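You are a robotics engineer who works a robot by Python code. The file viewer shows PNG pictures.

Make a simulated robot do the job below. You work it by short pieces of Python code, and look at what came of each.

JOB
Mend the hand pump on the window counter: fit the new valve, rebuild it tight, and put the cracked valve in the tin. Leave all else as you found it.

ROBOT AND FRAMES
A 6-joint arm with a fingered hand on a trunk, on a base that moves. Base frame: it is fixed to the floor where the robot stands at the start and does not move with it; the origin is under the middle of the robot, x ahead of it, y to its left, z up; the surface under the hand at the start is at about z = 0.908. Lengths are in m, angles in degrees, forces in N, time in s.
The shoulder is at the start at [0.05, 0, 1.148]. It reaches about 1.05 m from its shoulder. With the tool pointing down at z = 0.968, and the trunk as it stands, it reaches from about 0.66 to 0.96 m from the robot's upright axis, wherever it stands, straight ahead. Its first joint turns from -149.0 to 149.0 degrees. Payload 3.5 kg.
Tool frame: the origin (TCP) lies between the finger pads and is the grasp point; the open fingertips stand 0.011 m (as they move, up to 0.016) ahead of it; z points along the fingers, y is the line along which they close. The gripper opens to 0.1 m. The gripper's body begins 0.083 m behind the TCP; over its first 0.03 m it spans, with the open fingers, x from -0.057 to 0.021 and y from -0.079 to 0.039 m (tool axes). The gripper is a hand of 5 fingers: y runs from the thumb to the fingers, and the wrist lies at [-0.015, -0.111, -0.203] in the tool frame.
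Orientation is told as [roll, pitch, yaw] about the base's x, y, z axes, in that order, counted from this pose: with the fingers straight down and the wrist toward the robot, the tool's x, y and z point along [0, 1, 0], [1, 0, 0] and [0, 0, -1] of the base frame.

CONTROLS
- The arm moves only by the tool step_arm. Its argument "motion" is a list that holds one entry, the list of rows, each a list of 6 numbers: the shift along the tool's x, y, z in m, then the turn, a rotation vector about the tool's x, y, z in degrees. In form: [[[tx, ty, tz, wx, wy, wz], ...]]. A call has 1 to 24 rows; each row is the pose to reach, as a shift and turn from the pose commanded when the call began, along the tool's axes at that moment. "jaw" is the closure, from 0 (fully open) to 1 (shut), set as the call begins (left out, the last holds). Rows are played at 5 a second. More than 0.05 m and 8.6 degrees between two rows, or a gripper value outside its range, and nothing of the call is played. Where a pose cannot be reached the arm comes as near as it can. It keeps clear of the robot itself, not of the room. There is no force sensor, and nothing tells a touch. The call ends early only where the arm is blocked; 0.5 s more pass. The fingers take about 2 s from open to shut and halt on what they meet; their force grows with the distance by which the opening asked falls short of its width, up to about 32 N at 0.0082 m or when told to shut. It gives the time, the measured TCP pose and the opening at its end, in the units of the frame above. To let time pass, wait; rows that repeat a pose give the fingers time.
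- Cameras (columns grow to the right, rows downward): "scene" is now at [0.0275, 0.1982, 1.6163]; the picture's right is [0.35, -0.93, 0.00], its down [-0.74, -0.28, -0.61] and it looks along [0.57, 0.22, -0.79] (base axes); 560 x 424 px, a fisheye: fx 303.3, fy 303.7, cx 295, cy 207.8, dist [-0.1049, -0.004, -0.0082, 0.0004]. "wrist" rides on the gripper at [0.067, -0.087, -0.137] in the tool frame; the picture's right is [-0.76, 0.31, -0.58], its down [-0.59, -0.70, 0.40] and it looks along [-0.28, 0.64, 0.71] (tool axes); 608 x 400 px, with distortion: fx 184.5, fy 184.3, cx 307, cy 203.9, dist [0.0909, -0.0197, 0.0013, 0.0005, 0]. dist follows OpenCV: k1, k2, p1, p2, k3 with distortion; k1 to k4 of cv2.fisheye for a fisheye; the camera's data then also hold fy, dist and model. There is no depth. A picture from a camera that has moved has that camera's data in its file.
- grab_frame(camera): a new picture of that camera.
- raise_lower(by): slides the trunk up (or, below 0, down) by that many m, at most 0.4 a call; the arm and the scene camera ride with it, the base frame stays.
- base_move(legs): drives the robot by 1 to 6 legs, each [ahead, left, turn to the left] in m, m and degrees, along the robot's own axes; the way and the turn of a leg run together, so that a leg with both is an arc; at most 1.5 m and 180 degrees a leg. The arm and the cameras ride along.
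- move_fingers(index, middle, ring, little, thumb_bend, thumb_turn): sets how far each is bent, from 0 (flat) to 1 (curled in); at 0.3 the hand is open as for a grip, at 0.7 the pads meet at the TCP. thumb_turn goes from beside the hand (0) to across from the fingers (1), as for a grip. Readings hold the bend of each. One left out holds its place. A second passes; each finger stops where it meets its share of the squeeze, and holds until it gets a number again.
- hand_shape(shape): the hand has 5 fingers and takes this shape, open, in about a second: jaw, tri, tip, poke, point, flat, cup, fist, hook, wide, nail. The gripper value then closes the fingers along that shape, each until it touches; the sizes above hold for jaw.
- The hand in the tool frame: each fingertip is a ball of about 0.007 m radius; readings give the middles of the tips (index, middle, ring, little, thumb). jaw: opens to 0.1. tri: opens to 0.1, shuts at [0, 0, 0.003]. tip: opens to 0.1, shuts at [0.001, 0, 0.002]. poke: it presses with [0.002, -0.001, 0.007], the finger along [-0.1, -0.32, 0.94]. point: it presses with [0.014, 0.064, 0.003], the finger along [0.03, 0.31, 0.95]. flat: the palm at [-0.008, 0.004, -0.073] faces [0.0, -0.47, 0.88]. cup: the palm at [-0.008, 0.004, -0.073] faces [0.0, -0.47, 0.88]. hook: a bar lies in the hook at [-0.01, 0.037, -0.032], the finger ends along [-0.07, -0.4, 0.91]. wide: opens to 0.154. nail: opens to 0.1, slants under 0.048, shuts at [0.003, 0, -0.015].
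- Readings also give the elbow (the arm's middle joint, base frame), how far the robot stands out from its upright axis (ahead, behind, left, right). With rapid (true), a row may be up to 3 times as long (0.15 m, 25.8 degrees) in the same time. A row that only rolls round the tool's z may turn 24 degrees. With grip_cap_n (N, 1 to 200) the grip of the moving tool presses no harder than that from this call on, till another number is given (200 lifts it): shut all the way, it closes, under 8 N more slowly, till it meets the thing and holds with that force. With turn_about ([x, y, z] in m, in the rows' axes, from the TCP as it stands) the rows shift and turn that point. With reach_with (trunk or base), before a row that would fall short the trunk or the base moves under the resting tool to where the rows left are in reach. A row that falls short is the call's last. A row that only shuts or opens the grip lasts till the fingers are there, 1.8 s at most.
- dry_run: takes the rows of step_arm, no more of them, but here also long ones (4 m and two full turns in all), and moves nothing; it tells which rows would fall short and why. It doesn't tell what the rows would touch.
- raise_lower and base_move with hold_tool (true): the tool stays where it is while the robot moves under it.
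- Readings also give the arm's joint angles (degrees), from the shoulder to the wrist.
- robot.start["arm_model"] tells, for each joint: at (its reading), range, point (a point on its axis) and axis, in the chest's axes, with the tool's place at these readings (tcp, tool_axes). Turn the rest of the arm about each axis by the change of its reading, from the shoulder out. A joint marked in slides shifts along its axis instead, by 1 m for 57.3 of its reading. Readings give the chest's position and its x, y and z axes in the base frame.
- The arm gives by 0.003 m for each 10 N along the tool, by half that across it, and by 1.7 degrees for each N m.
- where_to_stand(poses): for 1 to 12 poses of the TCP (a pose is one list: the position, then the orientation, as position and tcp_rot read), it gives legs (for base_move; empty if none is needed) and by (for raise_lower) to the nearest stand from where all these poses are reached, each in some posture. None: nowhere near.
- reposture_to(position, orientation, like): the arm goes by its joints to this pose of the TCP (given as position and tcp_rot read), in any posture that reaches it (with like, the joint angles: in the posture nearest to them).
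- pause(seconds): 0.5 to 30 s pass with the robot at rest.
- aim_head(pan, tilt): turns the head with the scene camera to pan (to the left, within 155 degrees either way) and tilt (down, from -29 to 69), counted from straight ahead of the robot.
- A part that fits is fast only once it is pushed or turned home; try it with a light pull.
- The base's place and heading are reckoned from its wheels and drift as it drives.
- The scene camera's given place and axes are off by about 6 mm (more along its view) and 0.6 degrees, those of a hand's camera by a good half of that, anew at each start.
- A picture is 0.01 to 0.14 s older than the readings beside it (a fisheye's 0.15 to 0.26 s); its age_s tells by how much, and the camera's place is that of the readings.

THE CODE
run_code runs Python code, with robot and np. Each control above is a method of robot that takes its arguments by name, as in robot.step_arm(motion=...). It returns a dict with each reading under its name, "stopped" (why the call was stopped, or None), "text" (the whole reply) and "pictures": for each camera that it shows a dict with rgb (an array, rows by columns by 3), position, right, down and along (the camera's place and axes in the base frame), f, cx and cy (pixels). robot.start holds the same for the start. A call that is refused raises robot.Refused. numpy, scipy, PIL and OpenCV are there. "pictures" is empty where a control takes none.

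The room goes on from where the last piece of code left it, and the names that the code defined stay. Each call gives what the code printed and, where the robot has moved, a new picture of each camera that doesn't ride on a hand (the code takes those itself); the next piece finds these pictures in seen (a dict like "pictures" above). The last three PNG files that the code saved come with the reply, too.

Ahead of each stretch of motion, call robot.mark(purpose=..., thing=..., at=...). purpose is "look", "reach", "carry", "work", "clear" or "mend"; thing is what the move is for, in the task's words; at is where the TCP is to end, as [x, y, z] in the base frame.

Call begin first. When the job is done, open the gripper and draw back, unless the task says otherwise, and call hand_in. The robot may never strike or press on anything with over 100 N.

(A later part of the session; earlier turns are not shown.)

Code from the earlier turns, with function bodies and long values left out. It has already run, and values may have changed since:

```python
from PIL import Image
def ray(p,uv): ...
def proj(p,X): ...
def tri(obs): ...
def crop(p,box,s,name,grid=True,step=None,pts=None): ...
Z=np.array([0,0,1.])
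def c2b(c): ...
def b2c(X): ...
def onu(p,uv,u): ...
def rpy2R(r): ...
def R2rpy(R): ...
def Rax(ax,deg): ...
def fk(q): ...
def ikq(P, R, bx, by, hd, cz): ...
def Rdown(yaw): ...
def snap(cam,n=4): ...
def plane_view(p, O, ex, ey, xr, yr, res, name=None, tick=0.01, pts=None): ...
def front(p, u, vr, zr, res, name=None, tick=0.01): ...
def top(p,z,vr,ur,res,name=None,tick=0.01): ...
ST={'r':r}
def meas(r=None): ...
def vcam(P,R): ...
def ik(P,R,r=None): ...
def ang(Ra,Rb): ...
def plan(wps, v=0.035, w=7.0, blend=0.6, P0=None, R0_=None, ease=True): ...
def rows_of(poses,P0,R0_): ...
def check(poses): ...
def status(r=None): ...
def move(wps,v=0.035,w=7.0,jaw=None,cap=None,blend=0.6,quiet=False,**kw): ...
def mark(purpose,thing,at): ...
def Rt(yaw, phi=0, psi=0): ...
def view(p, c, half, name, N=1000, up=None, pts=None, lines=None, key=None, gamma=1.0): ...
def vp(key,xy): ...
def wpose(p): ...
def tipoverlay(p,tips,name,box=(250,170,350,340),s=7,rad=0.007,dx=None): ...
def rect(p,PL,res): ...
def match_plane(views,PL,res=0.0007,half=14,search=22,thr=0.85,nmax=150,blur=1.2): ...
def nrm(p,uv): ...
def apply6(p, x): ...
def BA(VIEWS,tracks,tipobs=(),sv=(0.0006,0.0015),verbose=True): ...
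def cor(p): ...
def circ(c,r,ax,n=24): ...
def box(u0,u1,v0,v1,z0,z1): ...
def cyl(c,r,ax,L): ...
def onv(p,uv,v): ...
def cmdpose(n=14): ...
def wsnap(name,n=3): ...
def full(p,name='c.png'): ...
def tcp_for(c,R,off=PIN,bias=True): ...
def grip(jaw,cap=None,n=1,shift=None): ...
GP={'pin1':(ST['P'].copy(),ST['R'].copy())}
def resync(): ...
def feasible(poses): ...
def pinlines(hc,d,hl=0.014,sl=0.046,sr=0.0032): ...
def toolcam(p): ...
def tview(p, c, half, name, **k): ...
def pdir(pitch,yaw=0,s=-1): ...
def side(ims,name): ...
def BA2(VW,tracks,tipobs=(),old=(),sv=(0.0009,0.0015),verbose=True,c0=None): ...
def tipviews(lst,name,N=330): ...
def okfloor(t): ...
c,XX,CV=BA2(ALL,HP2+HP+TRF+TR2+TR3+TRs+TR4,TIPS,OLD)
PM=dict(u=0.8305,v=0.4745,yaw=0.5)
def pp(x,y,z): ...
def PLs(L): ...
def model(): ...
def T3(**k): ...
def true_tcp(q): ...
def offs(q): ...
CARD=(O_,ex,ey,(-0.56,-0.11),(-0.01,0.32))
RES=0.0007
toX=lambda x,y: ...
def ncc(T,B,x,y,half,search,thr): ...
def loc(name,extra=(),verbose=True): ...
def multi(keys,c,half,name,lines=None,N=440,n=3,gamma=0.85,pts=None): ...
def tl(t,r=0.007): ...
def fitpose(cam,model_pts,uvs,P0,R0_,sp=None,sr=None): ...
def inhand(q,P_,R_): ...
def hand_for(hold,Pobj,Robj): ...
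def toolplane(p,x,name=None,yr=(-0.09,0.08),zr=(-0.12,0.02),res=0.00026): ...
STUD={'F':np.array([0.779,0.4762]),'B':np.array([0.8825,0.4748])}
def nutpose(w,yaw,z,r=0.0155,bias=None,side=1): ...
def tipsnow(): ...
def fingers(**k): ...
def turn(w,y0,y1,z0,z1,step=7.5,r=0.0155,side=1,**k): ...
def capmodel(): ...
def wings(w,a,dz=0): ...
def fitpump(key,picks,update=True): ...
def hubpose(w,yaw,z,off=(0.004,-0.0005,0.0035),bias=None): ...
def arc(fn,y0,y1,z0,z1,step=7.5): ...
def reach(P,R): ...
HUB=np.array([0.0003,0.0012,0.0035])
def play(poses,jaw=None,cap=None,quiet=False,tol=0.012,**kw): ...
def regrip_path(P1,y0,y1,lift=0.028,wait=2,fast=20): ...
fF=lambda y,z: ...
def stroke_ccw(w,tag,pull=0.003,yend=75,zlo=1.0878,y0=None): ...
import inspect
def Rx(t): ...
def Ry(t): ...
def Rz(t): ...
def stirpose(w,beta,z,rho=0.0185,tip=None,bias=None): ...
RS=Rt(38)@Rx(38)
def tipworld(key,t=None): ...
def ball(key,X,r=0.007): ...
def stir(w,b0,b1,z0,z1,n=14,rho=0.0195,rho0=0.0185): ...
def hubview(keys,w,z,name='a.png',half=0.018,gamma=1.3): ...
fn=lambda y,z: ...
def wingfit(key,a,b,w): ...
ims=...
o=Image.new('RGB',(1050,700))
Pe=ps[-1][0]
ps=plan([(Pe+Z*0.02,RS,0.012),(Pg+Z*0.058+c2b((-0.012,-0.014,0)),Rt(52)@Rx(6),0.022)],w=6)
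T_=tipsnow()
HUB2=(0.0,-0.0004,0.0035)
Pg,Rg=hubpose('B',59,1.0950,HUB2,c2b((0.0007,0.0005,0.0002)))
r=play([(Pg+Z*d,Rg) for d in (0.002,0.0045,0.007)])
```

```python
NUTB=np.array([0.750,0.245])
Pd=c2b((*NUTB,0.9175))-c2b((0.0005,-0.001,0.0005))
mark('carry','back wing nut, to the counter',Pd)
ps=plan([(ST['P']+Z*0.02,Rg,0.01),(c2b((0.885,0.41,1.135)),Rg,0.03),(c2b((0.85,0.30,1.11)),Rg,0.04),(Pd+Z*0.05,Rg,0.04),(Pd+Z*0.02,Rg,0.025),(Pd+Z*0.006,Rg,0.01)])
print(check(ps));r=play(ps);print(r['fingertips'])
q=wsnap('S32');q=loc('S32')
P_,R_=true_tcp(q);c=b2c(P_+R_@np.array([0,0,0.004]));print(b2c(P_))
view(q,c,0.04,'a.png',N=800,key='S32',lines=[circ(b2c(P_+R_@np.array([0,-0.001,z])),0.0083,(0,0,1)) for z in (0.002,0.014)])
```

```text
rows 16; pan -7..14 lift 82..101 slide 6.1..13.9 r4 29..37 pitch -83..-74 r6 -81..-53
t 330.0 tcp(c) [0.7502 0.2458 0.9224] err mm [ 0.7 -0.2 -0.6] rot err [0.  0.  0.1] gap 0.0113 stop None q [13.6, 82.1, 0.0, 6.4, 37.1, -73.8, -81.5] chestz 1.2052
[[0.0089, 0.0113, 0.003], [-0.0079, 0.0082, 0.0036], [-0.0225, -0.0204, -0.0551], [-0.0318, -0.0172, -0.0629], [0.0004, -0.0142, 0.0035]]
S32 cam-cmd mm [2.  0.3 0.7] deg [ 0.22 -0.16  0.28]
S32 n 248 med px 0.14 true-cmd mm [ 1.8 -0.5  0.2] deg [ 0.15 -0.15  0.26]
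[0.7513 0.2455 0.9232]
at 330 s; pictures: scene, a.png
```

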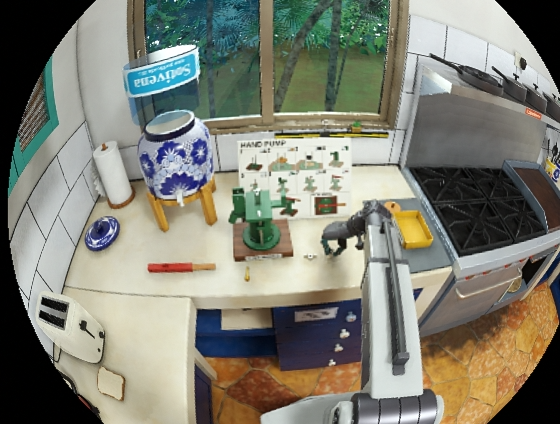

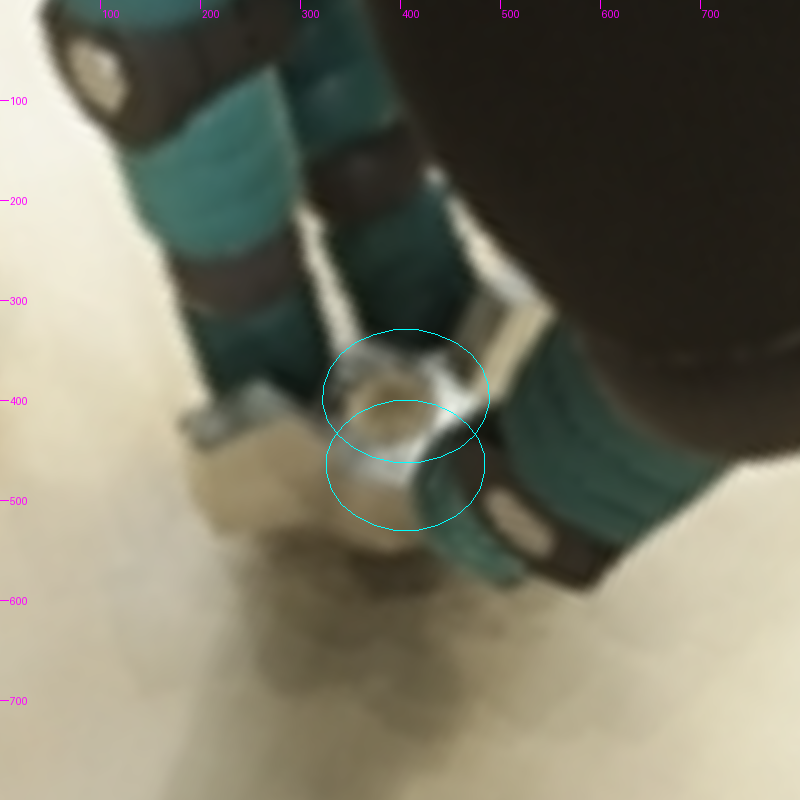

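```python
P1=ST['P']-Z*0.0038
play([(ST['P']-Z*0.0025,Rg),(P1,Rg)],quiet=True)
GP['nutB_down']=(P1.copy(),Rg.copy())
mark('clear','back wing nut',P1+Z*0.03)
play([(P1,Rg)]*2,jaw=0.67,cap=200,quiet=True)
wsnap('S33');loc('S33')
Rc0=Rt(PM['yaw']);Ph=c2b(pp(0,0.004,1.165))
mark('reach','pump cap',c2b(pp(0,0.004,1.07)))
ps=plan([(P1+Z*0.03,Rg,0.015),(c2b((0.79,0.30,1.11)),Rt(30),0.042),(c2b((0.825,0.40,1.175)),Rt(10),0.04),(Ph,Rc0,0.03)])
print(check(ps));r=play(ps)
r=robot.hand_shape(shape='wide');ST['r']=r;print(r['bend'],r['finger_gap']);print(tipsnow())
q=wsnap('C1');q=loc('C1')
Image.fromarray(q['rgb']).resize((1216,800),Image.BICUBIC).save('a.png')
p=cor(snap('scene',6));top(p,0.9035,(0.55,1.15),(0.25,0.95),0.0007,'b.png',tick=0.05)
view(CV['S33'],np.r_[NUTB,0.915],0.04,'c.png',N=500,key='S33',lines=[circ(np.r_[NUTB,z],0.0083,(0,0,1)) for z in (0.9035,0.9155)])
```

```text
S33 cam-cmd mm [2.9 1.5 0.2] deg [ 0.11 -0.15  0.21]
S33 n 239 med px 0.15 true-cmd mm [2.1 0.4 0.6] deg [ 0.13 -0.19  0.25]
rows 14; pan -17..14 lift 82..106 slide 5.2..8.9 r4 -9..37 pitch -75..-69 r6 -81..14
t 336.2 tcp(c) [0.8422 0.4766 1.1661] err mm [ 2.3 -0.9  1.1] rot err [ 0.3 -0.3  0. ] gap 0.0342 stop None q [-16.6, 104.8, 0.0, 8.9, -8.4, -68.5, 14.0] chestz 1.2058
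[0.12, 0.14, 0.18, 0.08, 0.0, 1.0] 0.1525
[[ 0.0061  0.0812 -0.019 ]
 [-0.0113  0.0824 -0.015 ]
 [-0.0288  0.075  -0.013 ]
 [-0.048   0.0692 -0.034 ]
 [-0.0005 -0.0837 -0.012 ]]
C1 cam-cmd mm [ 2.8 -1.4  1.7] deg [ 0.37 -0.29  0.29]
C1 n 184 med px 0.12 true-cmd mm [ 2.7 -2.2  1.6] deg [ 0.29 -0.26  0.29]
at 337 s; pictures: scene, a.png, b.png, c.png
```

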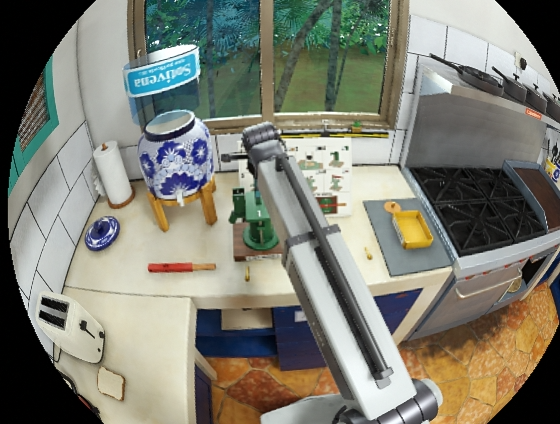

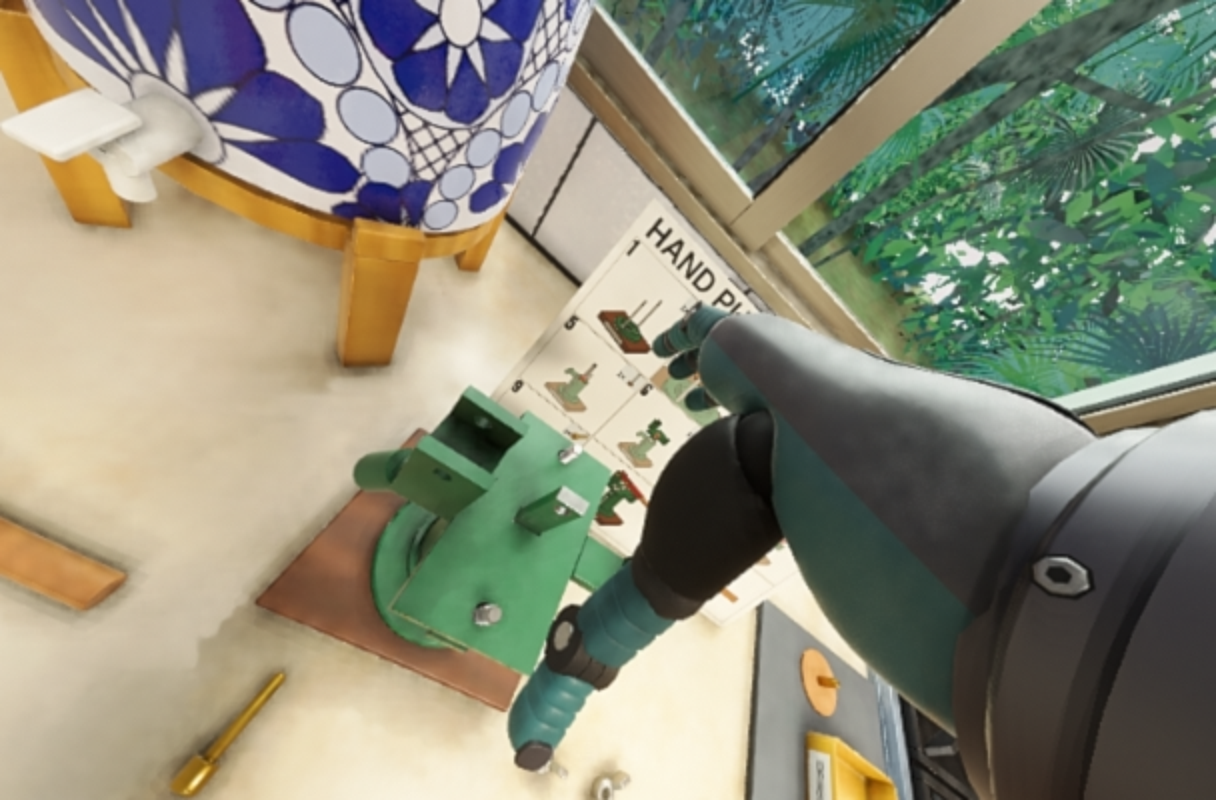

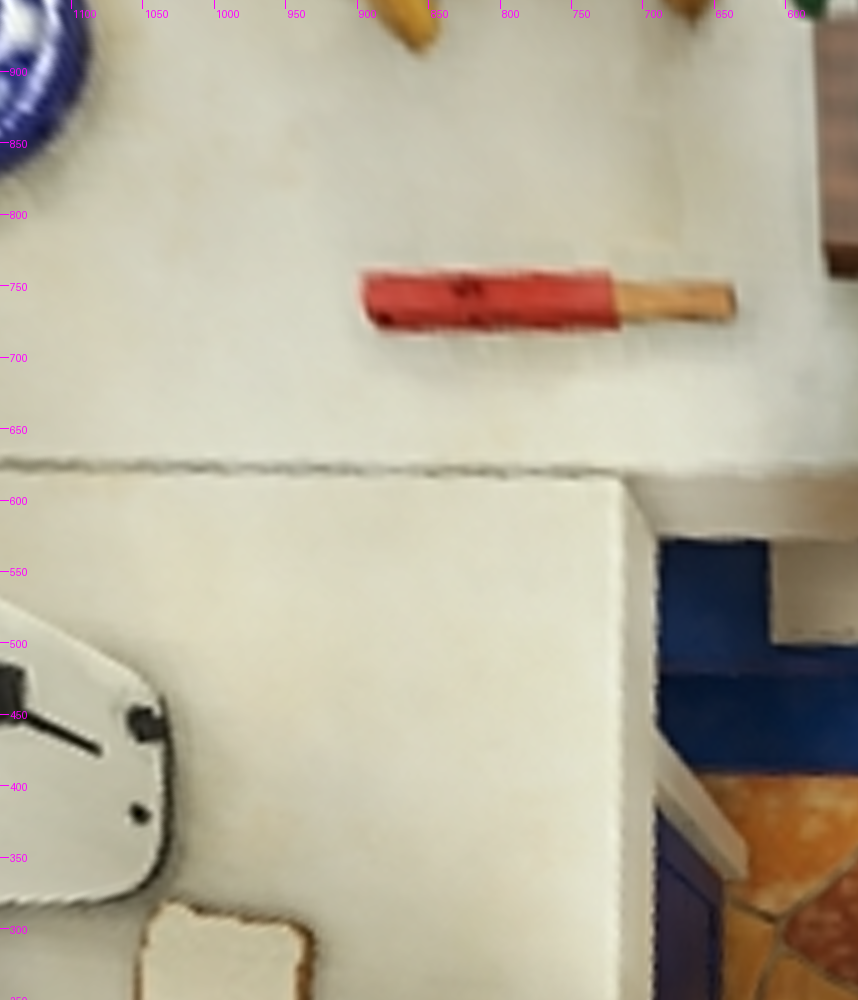

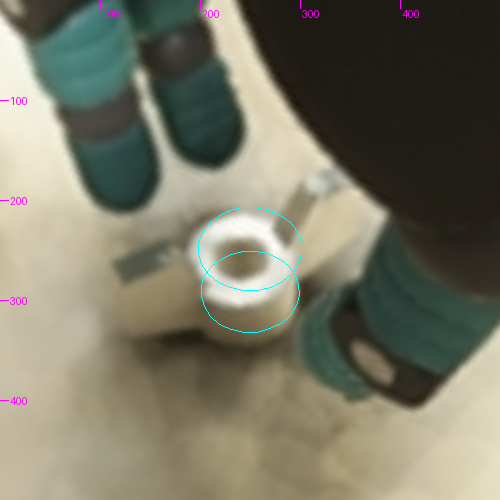

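```python
tc=toolcam(CV['C1'])
def onx(uv,x=0.0):
    d=ray(tc,np.array(uv,float));o=np.array(tc['position']);return o+d*(x-o[0])/d[0]
print('tip proj',proj(tc,tipsnow()[4])*2)
for nm,uv in dict(tip=(535,738),ip=(578,648),mcp=(668,585)).items(): print(nm,onx(np.array(uv)/2),onx(np.array(uv)/2,0.008))
tview(CV['C1'],np.array([0,-0.05,-0.04]),0.07,'a.png',N=800,key='tv')
view(CV['C1'],pp(0,0,1.08),0.11,'b.png',N=1000,key='C1',lines=capmodel(),gamma=0.8)
```

```text
tip proj [535.645  717.8581]
tip [ 0.     -0.0873 -0.0164] [ 0.008  -0.087  -0.0314]
ip [ 0.     -0.0668 -0.0236] [ 0.008  -0.069  -0.0377]
mcp [ 0.     -0.0511 -0.0578] [ 0.008  -0.0553 -0.0677]
at 337 s; pictures: scene, a.png, b.png
```

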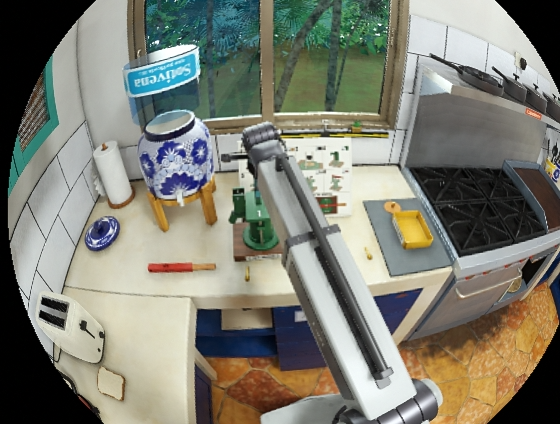

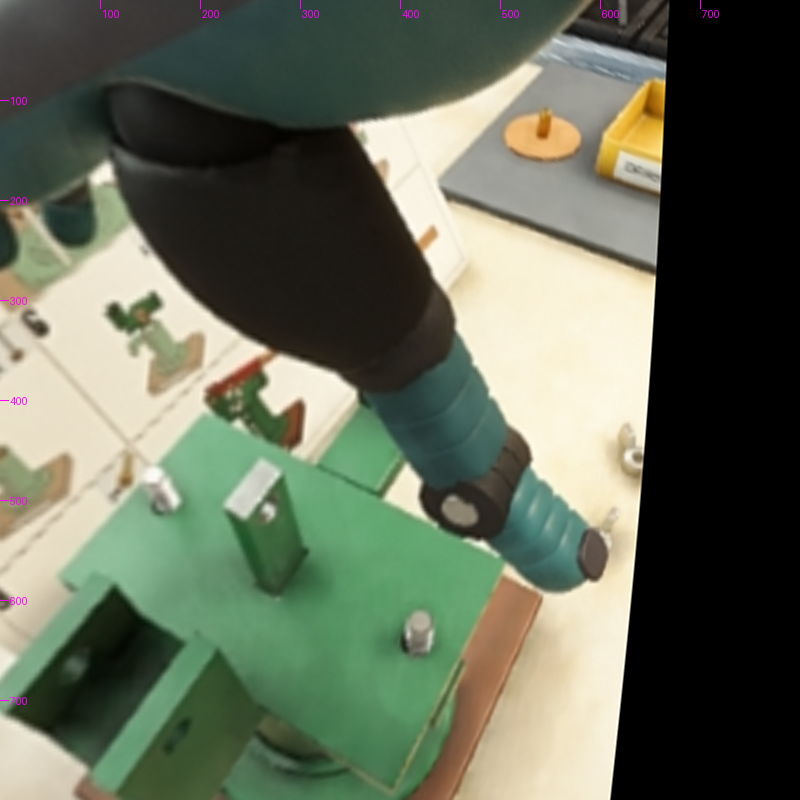

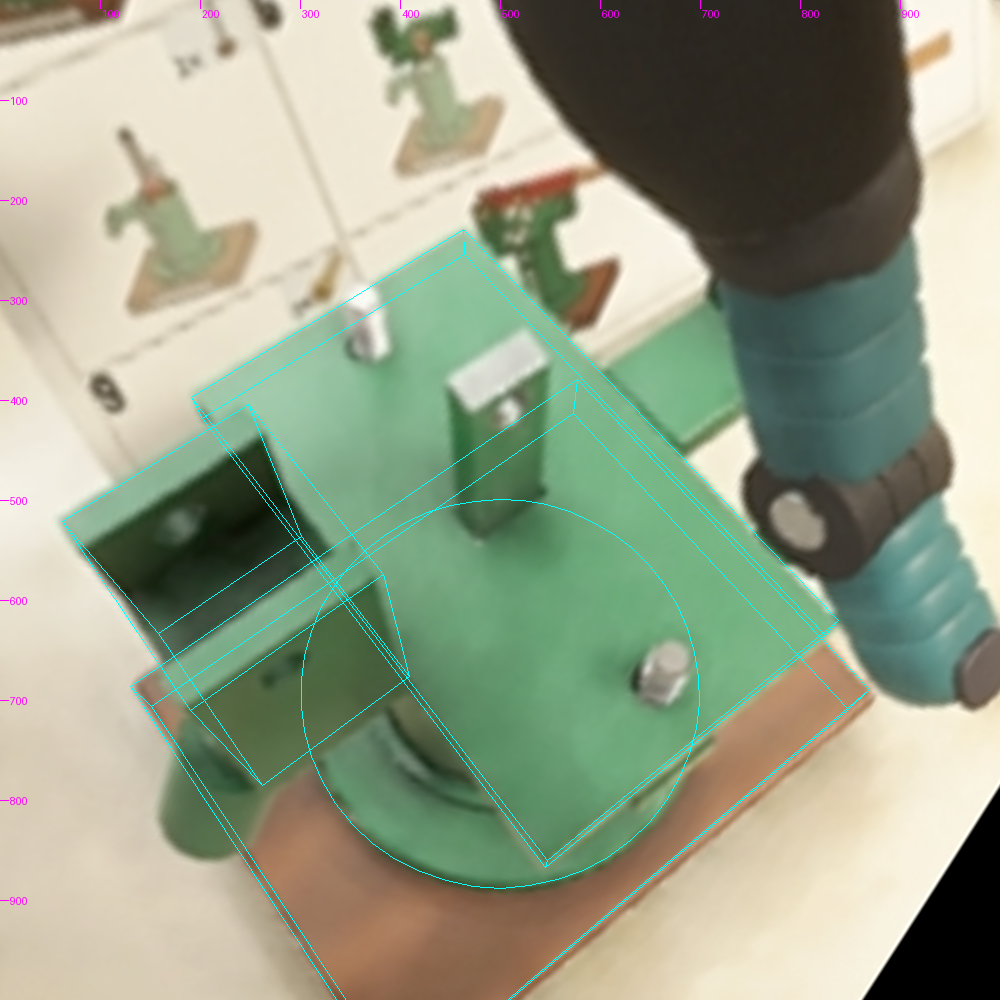

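```python
ks=['C1','S23','S20','S13','S8','S12']
ims=[view(CV[k],pp(0,-0.06,1.08),0.055,None,N=440,key=k,gamma=0.8,lines=PLs(box(-0.014,0.014,-0.088,-0.0395,1.060,1.068)+box(-0.0655,0.0655,-0.0395,0.0395,1.068,1.078))) for k in ks]
o=Image.new('RGB',(1320,880))
for i,im in enumerate(ims): o.paste(im,(440*(i%3),440*(i//3)))
o.save('a.png')
print([k for k in CV])
print(CARD,RES)
```

```text
['W1', 'W3', 'W4', 'W5', 'W8', 'S1', 'S0', 'G1', 'G2', 'S13', 'F1', 'F2', 'F3', 'F5', 'F6', 'G5', 'G6', 'G7', 'G8', 'G9', 'G10', 'L1', 'L2', 'L3', 'L4', 'N1', 'N2', 'N3', 'N4', 'N5', 'N6', 'N7', 'N8', 'N9', 'N10', 'N11', 'N12', 'N13', 'N14', 'N15', 'N16', 'N17', 'N18', 'N19', 'N20', 'N21', 'N22', 'N23a', 'N23b', 'N24a', 'N24b', 'N25', 'N26a', 'N26b', 'N27a', 'N27b', 'S2', 'S3', 'S4', 'S5', 'S6', 'S7', 'S8', 'S9', 'S10', 'S11', 'S12', 'S14', 'S15', 'S16', 'S17', 'S18', 'S19', 'S20', 'S21', 'S22', 'S23', 'S24', 'S25', 'S26', 'S27', 'S28', 'S29', 'S30', 'S31', 'S32', 'S33', 'C1']
(array([0.8927, 0.2557, 0.9045]), array([ 0.2754, -0.9613,  0.    ]), array([0.4809, 0.1378, 0.8659]), (-0.56, -0.11), (-0.01, 0.32)) 0.0007
at 337 s; pictures: a.png
```

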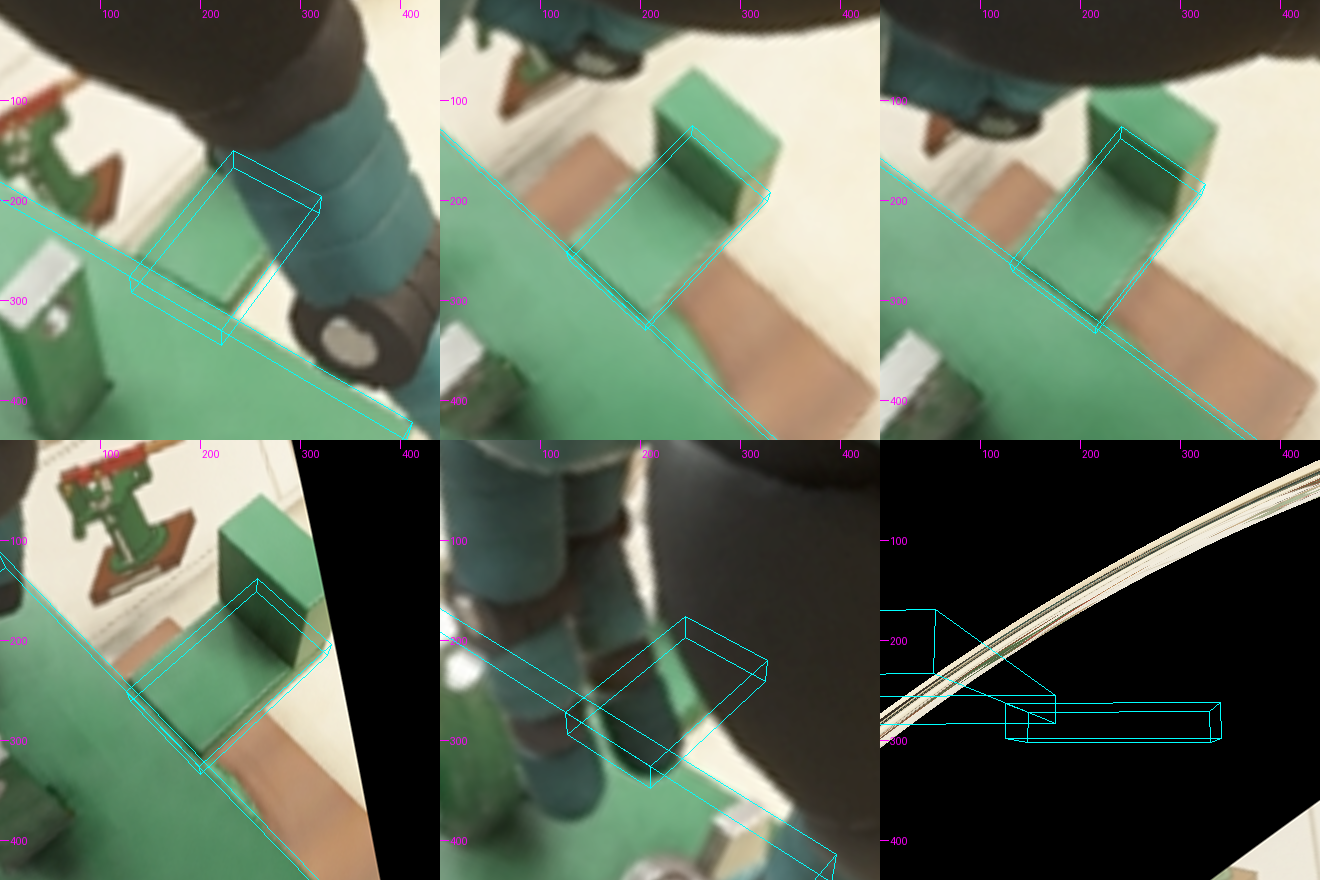

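```python
ks=['C1','S23','S13','S24']
ims=[view(CV[k],pp(0,-0.05,1.08),0.035,None,N=520,key=k,gamma=0.8,lines=PLs(box(-0.012,0.012,-0.075,-0.0395,1.078,1.082)[:2])) for k in ks[:3]]
sc=cor(snap('scene',6));CV['sc']=sc
ims.append(view(CV['S0'],pp(0,-0.05,1.08),0.07,None,N=520,key='S0'))
o=Image.new('RGB',(1040,1040))
for i,im in enumerate(ims): o.paste(im,(520*(i%2),520*(i//2)))
o.save('a.png')
A=[rect(CV[k],CARD,0.0004) for k in ('S32',)]
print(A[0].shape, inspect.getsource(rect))
```

```text
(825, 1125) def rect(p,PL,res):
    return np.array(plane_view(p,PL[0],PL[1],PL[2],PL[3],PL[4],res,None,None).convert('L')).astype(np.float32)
at 337 s; pictures: a.png
```

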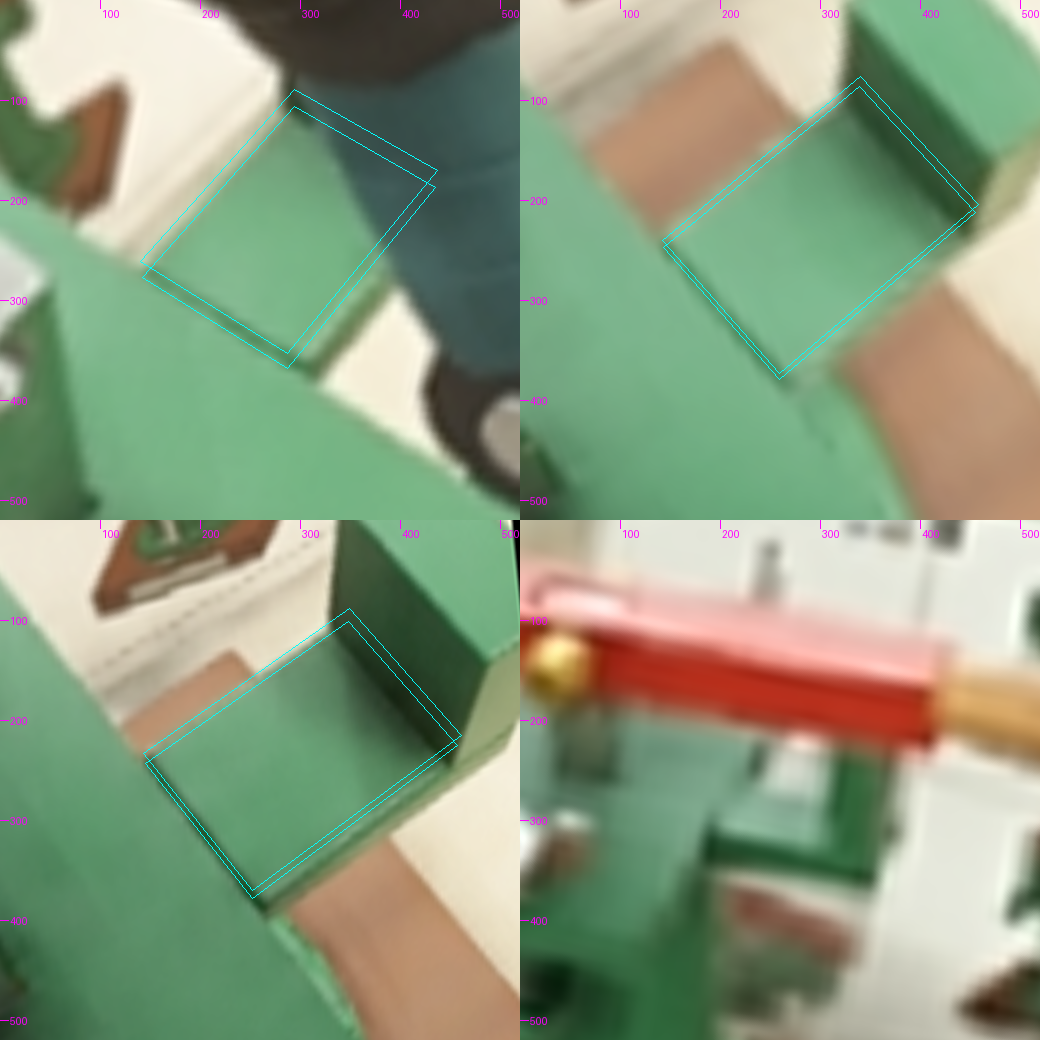

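```python
r=robot.hand_shape(shape='jaw');ST['r']=r
Rcap=Rt(-82.7);BC=c2b((0.0012,-0.0013,0.0008))
Pc=c2b(pp(-0.033,0,1.0775))-BC
mark('reach','pump cap',Pc)
Pa=ST['P'].copy()
ps=plan([(Pc+Z*0.08,Rt(-74),0.02),(Pc+Z*0.058,Rcap,0.012),(Pc+Z*0.028,Rcap,0.012)],w=8.2)
print(check(ps));r=play(ps,jaw=0.07,cap=200)
q=wsnap('C2');q=loc('C2');T_=tipsnow();print(T_)
def topump(X):
    a=np.radians(PM['yaw']);d=X[:2]-[PM['u'],PM['v']];return np.array([d[0]*np.cos(a)+d[1]*np.sin(a),-d[0]*np.sin(a)+d[1]*np.cos(a),X[2]])
for t in T_: print(topump(tipworld('C2',t)))
view(q,pp(-0.025,0.01,1.10),0.09,'a.png',N=1000,key='C2',lines=capmodel()[:12]+[ball('C2',tipworld('C2',t)) for t in T_],gamma=0.8)
```

```text
rows 15; pan -25..-17 lift 98..105 slide 8.8..13.3 r4 -38..-11 pitch -108..-69 r6 18..99
t 341.7 tcp(c) [0.8058 0.4718 1.1052] err mm [-0.1 -1.6  0.5] rot err [ 0.1 -0.1  0.1] gap 0.0925 stop None q [-25.4, 98.3, 0.0, 13.1, -36.8, -106.8, 98.9] chestz 1.2058
C2 cam-cmd mm [ 0.1 -1.6 -0.3] deg [ 0.08 -0.17  0.26]
C2 n 282 med px 0.16 true-cmd mm [ 0.5 -2.2  0.8] deg [-0.03 -0.07  0.18]
[[ 0.0064  0.0522  0.0017]
 [-0.011   0.0541  0.0047]
 [-0.0276  0.0542  0.0017]
 [-0.0424  0.0506 -0.0183]
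 [ 0.0002 -0.0541  0.0027]]
[-0.0227 -0.0523  1.1039]
[-0.0399 -0.0557  1.1009]
[-0.0564 -0.0573  1.1038]
[-0.0715 -0.0551  1.1238]
[-0.0384  0.053   1.1028]
at 342 s; pictures: scene, a.png
```

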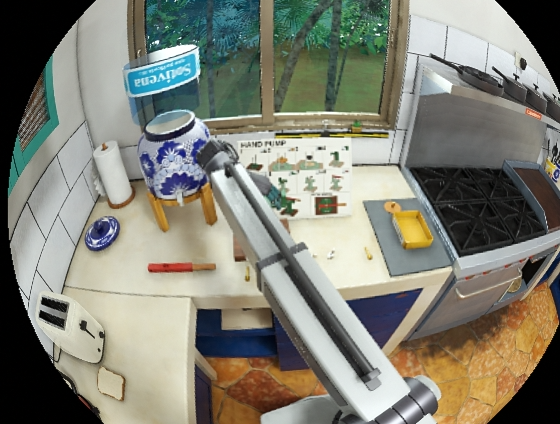

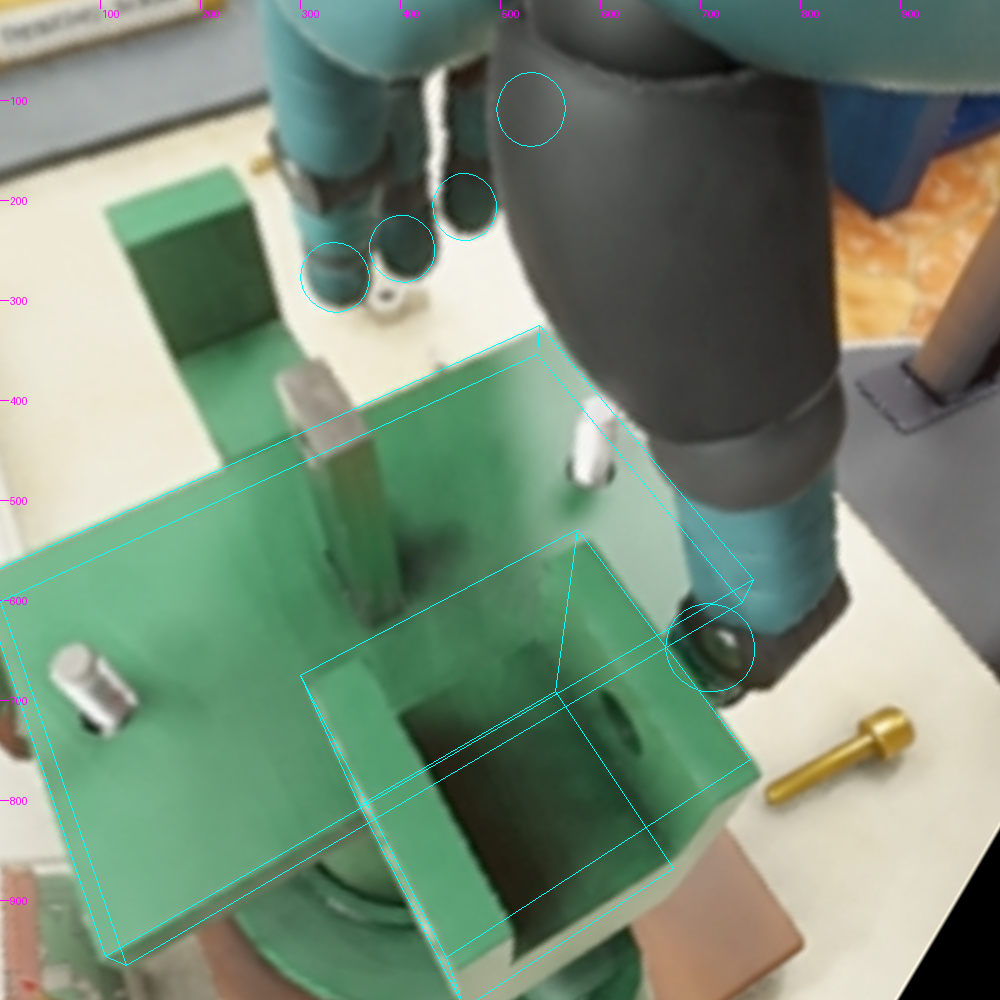

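```python
Pc=ST['P']-Z*0.028+c2b((0.0003,0.0008,0))
move([(Pc,Rcap)],v=0.009,quiet=True)
wsnap('C3');loc('C3')
grip(0.34,200)
wsnap('C4');loc('C4')
GP['cap_on']=(ST['P'].copy(),ST['R'].copy())
mark('carry','pump cap, up off the studs',Pc+Z*0.075)
r=play([(Pc+Z*d,Rcap) for d in (0.002,0.005,0.009,0.012)]);print(r['fingertips'],r['bend'])
snap('wrist',1);wsnap('C5');loc('C5')
def capm(dz=0): return PLs(box(-0.0655,0.0655,-0.0395,0.0395,1.068+dz,1.078+dz)[:2]+box(-0.0195,0.0205,0.039,0.075,1.078+dz,1.1355+dz)[1:2]+box(-0.014,0.012,-0.088,-0.072,1.082+dz,1.112+dz)[1:2])
ims=[view(CV[k],pp(-0.005,0.0,1.09+d),0.085,None,N=660,key=k,lines=capm(d),gamma=0.8) for k,d in (('C4',0),('C5',0.012))];side(ims,'a.png')
```

```text
C3 cam-cmd mm [ 1.7 -1.4  0. ] deg [ 0.04 -0.12  0.13]
C3 n 260 med px 0.18 true-cmd mm [ 0.9 -1.3  1.6] deg [-0.07 -0.05  0.19]
t 344.3 tcp(c) [0.8065 0.473  1.0769] err mm [ 0.4 -1.2  0.2] rot err [ 0.1 -0.2  0.1] gap 0.0723 stop None q [-25.5, 96.1, 0.0, 13.0, -36.4, -105.0, 100.4] chestz 1.2058
tips [[0.0057, 0.0459, 0.0029], [-0.0109, 0.0449, 0.0038], [-0.0283, 0.0429, 0.0004], [-0.0436, 0.0422, -0.0146], [0.001, -0.0443, 0.0024]] bend [0.39, 0.4, 0.42, 0.44, 0.43, 0.99]
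C4 cam-cmd mm [ 1.7 -0.8  0.3] deg [ 0.12 -0.16  0.18]
C4 n 260 med px 0.16 true-cmd mm [ 1.  -0.6  1.6] deg [-0.03 -0.11  0.22]
t 345.6 tcp(c) [0.8063 0.473  1.0855] err mm [ 0.2 -1.2 -3.2] rot err [-0.2  0.1 -0. ] gap 0.0719 stop None q [-25.5, 96.8, 0.0, 13.0, -36.7, -105.7, 99.9] chestz 1.2057
[[0.0054, 0.0445, 0.0033], [-0.0123, 0.0434, 0.0039], [-0.0273, 0.0416, 0.0015], [-0.0431, 0.0413, -0.0151], [0.0006, -0.0455, 0.0028]] [0.4, 0.41, 0.42, 0.44, 0.42, 0.99]
C5 cam-cmd mm [ 2.1 -1.5 -2.5] deg [-0.05 -0.03  0.17]
C5 n 270 med px 0.18 true-cmd mm [ 1.2 -1.7 -1.9] deg [-0.25  0.01  0.15]
at 346 s; pictures: scene, a.png
```

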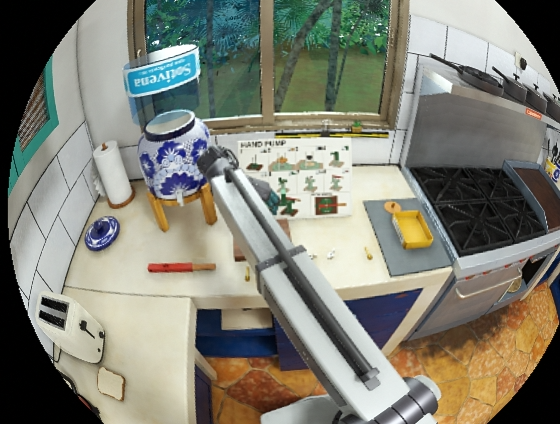

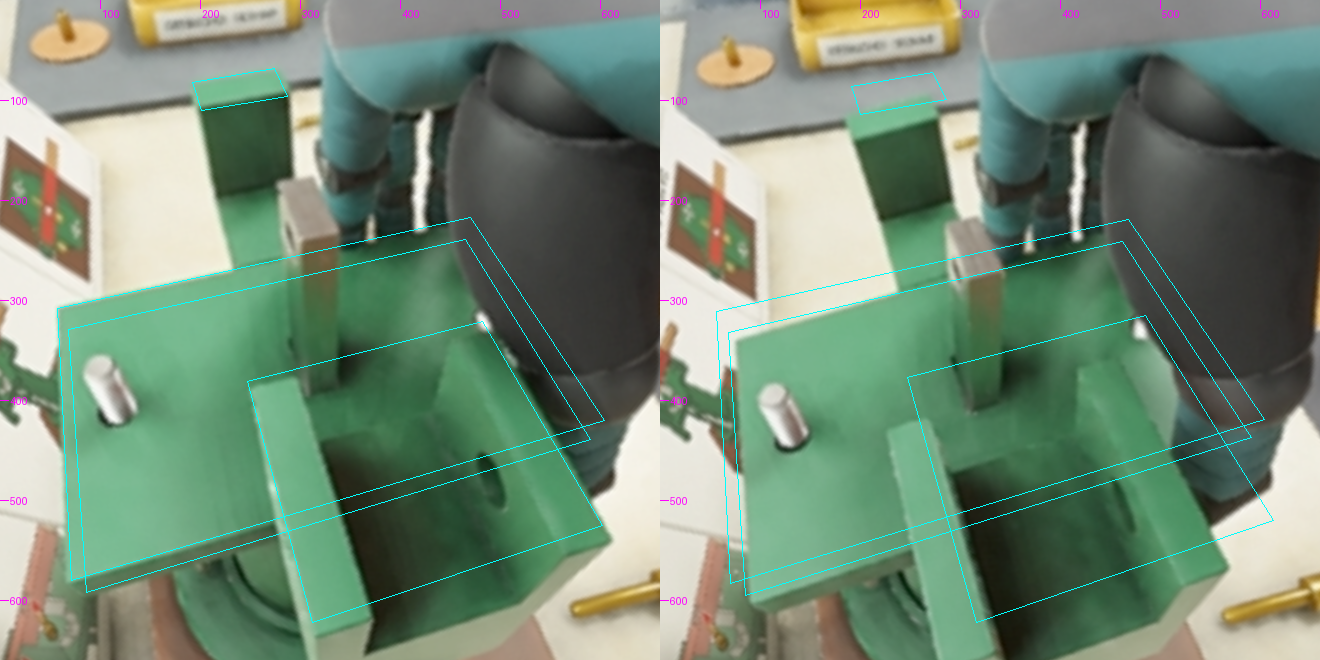

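```python
mark('mend','pump cap, back down flat',Pc)
r=play([(Pc+Z*d,Rcap) for d in (0.009,0.005,0.002,0.0)],quiet=True)
play([(Pc,Rcap)]*2,jaw=0.07,quiet=True)
wsnap('C6');loc('C6')
Rrod=Rt(-87.6)
RODZ=1.1215
Pr=c2b(pp(0,0,RODZ))-Rrod@np.array([0.0,-0.0003,0.0035])-c2b((0.001,-0.0013,0.001))
mark('reach','piston rod, to lift piston and cap together',Pr)
ps=plan([(Pc+Z*0.055,Rcap,0.018),(Pc+Z*0.078+c2b((0.008,0,0)),Rcap,0.015),(Pr+Z*0.032,Rrod,0.015)])
print(check(ps));play(ps)
r=robot.hand_shape(shape='tri');ST['r']=r
r=move([(Pr+Z*0.028,Rrod,0.0008)],jaw=0.72,cap=200);print(r['bend'])
q=wsnap('C7');q=loc('C7');T_=tipsnow();print(T_)
for t in T_[[0,1,4]]: print(topump(tipworld('C7',t)))
def rodm(dz=0): return PLs(box(-0.004,0.004,-0.009,0.009,1.078,1.1335+dz))
a=view(CV['C6'],pp(-0.005,0.0,1.09),0.085,None,N=660,key='C6',lines=capm(0),gamma=0.8)
b=view(q,pp(0,0.0,1.125),0.05,None,N=660,key='C7',lines=capm(0)+rodm()+[ball('C7',tipworld('C7',t)) for t in T_[[0,1,4]]],gamma=0.8);side([a,b],'a.png')
```

```text
C6 cam-cmd mm [ 0.8 -2.2  1.4] deg [-0.07 -0.11  0.22]
C6 n 261 med px 0.18 true-cmd mm [ 0.8 -2.   1.4] deg [-0.05 -0.06  0.2 ]
rows 8; pan -25..-24 lift 97..102 slide 13.0..15.9 r4 -38..-37 pitch -112..-106 r6 97..100
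t 350.4 tcp(c) [0.8407 0.4729 1.1573] err mm [ 1.7 -1.5  1.3] rot err [ 0.  0. -0.] gap 0.0938 stop None q [-24.2, 101.7, 0.0, 15.9, -37.3, -111.9, 99.8] chestz 1.2058
t 354.4 tcp(c) [0.8388 0.4736 1.1523] err mm [-0.2 -0.8  0.3] rot err [-0.1 -0.1  0.2] gap 0.0277 stop None q [-24.3, 101.4, 0.0, 15.9, -37.2, -111.6, 100.0] chestz 1.2058
[0.59, 0.59, 0.94, 0.96, 0.59, 1.0]
C7 cam-cmd mm [ 1.5 -2.6  1.3] deg [-0.22 -0.09  0.26]
C7 n 351 med px 0.14 true-cmd mm [ 1.  -1.5  1.5] deg [-0.27 -0.03  0.19]
[[ 0.0096  0.0212  0.004 ]
 [-0.0084  0.0211  0.004 ]
 [-0.0233 -0.0173 -0.041 ]
 [-0.0322 -0.0162 -0.049 ]
 [ 0.0005 -0.0214  0.003 ]]
[ 0.0096 -0.0217  1.1496]
[-0.0084 -0.0217  1.1496]
[0.0004 0.0209 1.1504]
at 354 s; pictures: scene, a.png
```

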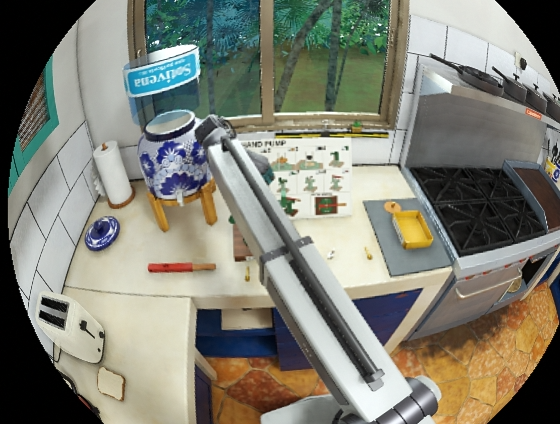

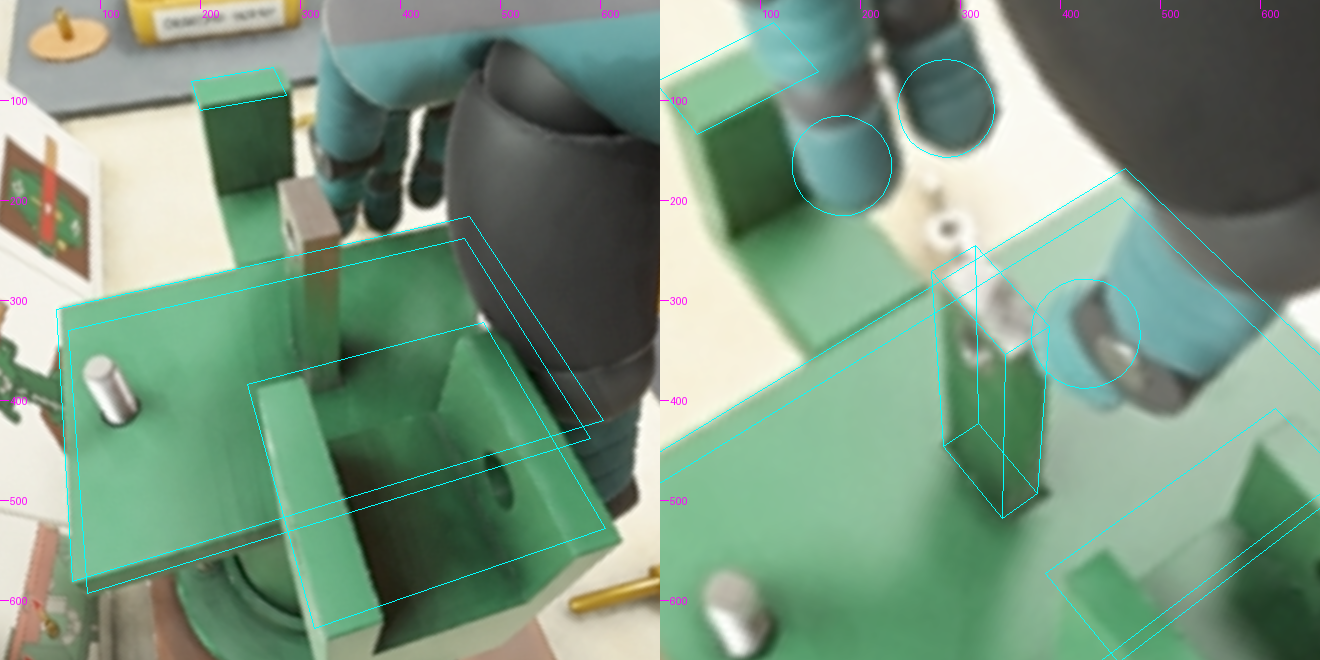

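```python
Pr=ST['P']-Z*0.0285+c2b((-0.0005,0.0003,0))
move([(Pr,Rrod)],v=0.01,quiet=True)
grip(1.0,200)
wsnap('C8');loc('C8')
GP['rod_on']=(ST['P'].copy(),ST['R'].copy())
mark('carry','piston with the cap on it, up out of the barrel',Pr+Z*0.1)
r=move([(Pr+Z*0.03,Rrod)],v=0.008);print(r['fingertips'],r['bend'])
snap('wrist',1);wsnap('C9');loc('C9')
ims=[view(CV[k],pp(-0.005,0.0,1.10+d/2),0.075,None,N=660,key=k,lines=capm(0)+rodm(d)[1:2],gamma=0.8) for k,d in (('C8',0),('C9',0.03))];side(ims,'a.png')
```

```text
t 357.1 tcp(c) [0.8391 0.4801 1.1232] err mm [ 0.5  5.3 -0.3] rot err [0.1 0.  0.3] gap 0.0 stop None q [-24.5, 99.2, 0.0, 15.6, -36.5, -109.9, 101.5] chestz 1.2045
tips [[0.0085, -0.003, -0.0024], [-0.01, -0.002, -0.003], [-0.0238, -0.0176, -0.046], [-0.0322, -0.0172, -0.0545], [0.0003, -0.0037, -0.001]] bend [0.75, 0.76, 0.97, 1.0, 0.69, 1.0]
C8 cam-cmd mm [1.3 4.7 0.7] deg [-0.02 -0.03  0.49]
C8 n 321 med px 0.14 true-cmd mm [ 0.7  4.5 -0.1] deg [-0.12  0.08  0.45]
t 358.8 tcp(c) [0.8399 0.4742 1.1535] err mm [ 1.4 -0.5 -0. ] rot err [ 0.  -0.1  0.1] gap 0.0 stop None q [-24.3, 101.5, 0.0, 15.9, -37.3, -111.7, 100.0] chestz 1.2059
[[0.0096, 0.0007, 0.0008], [-0.0104, -0.0071, -0.0012], [-0.0226, -0.0169, -0.0452], [-0.0316, -0.0171, -0.0541], [0.0006, 0.0052, 0.0002]] [0.72, 0.76, 0.96, 0.99, 0.7, 1.0]
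C9 cam-cmd mm [ 1.3 -1.6  0.7] deg [-0.12 -0.17  0.25]
C9 n 351 med px 0.14 true-cmd mm [ 1.  -1.8  1.5] deg [-0.24 -0.06  0.2 ]
at 360 s; pictures: scene, a.png
```

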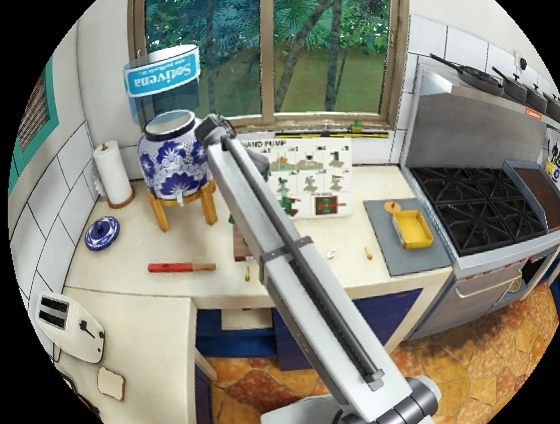

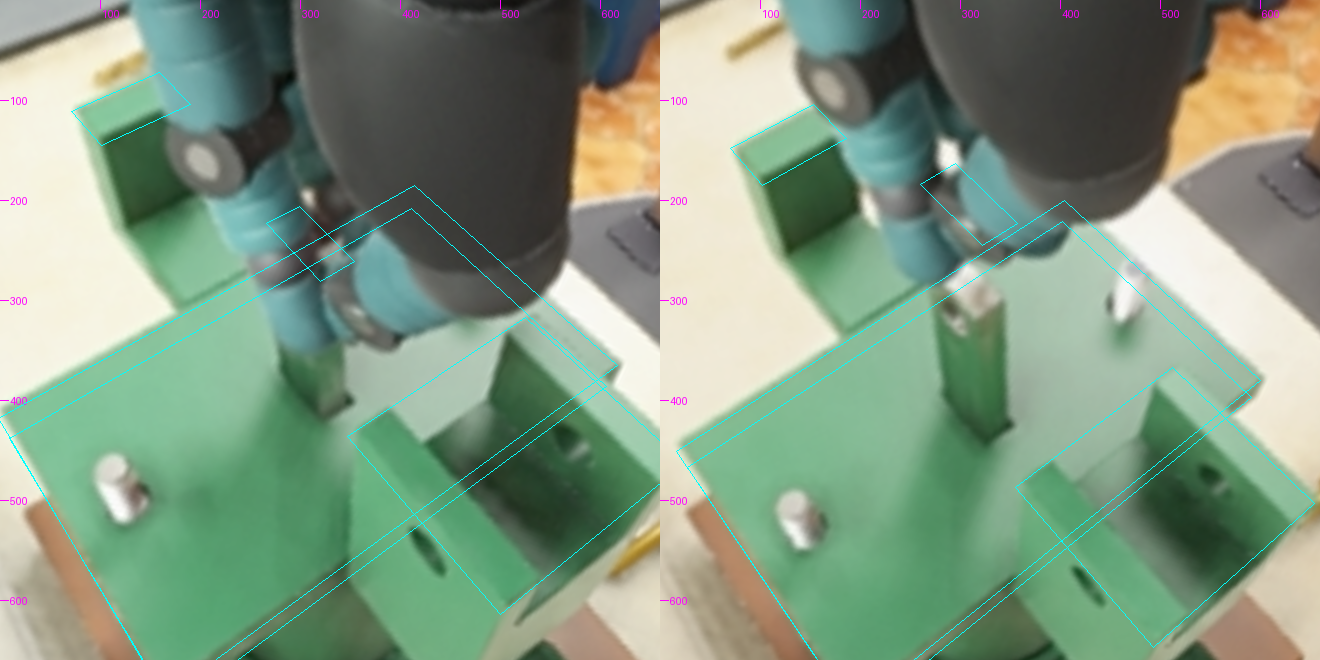

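```python
Rrod=Rt(PM['yaw']);RODZ=1.113
BR=c2b((0.0016,-0.0014,0.001))
Pr=c2b(pp(0,0,RODZ))-Rrod@np.array([0.0,-0.0003,0.0035])-BR
mark('mend','piston rod, grip anew on its broad faces',Pr)
ps=plan([(ST['P']+Z*0.003,ST['R'],0.003),(Pr+Z*0.04,Rt(-8),0.01),(Pr+Z*0.024,Rrod,0.01)],w=8.2)
print(check(ps));r=play(ps,jaw=0.72,cap=200)
q=wsnap('C10');q=loc('C10');T_=tipsnow()
for t in T_[[0,1,4]]: print(topump(tipworld('C10',t)))
view(q,pp(0,0.0,1.11),0.075,'a.png',N=1000,key='C10',lines=capmodel()+rodm()+[ball('C10',tipworld('C10',t)) for t in T_[[0,1,4]]],gamma=0.8)
```

```text
rows 14; pan -24..-16 lift 102..104 slide 8.4..15.8 r4 -38..-9 pitch -112..-67 r6 14..100
t 363.4 tcp(c) [0.8385 0.4747 1.1395] err mm [-0.2 -0.2 -0. ] rot err [ 0.1 -0.4 -0.1] gap 0.0272 stop None q [-16.6, 102.5, 0.0, 8.4, -8.8, -66.2, 14.5] chestz 1.2059
C10 cam-cmd mm [1.9 0.3 0.5] deg [ 0.12 -0.42  0.01]
C10 n 134 med px 0.13 true-cmd mm [ 1.6 -0.   0.3] deg [ 0.11 -0.45  0.04]
[0.0221 0.0096 1.1355]
[ 0.0223 -0.0075  1.1355]
[-0.0211  0.0017  1.1362]
at 363 s; pictures: scene, a.png
```

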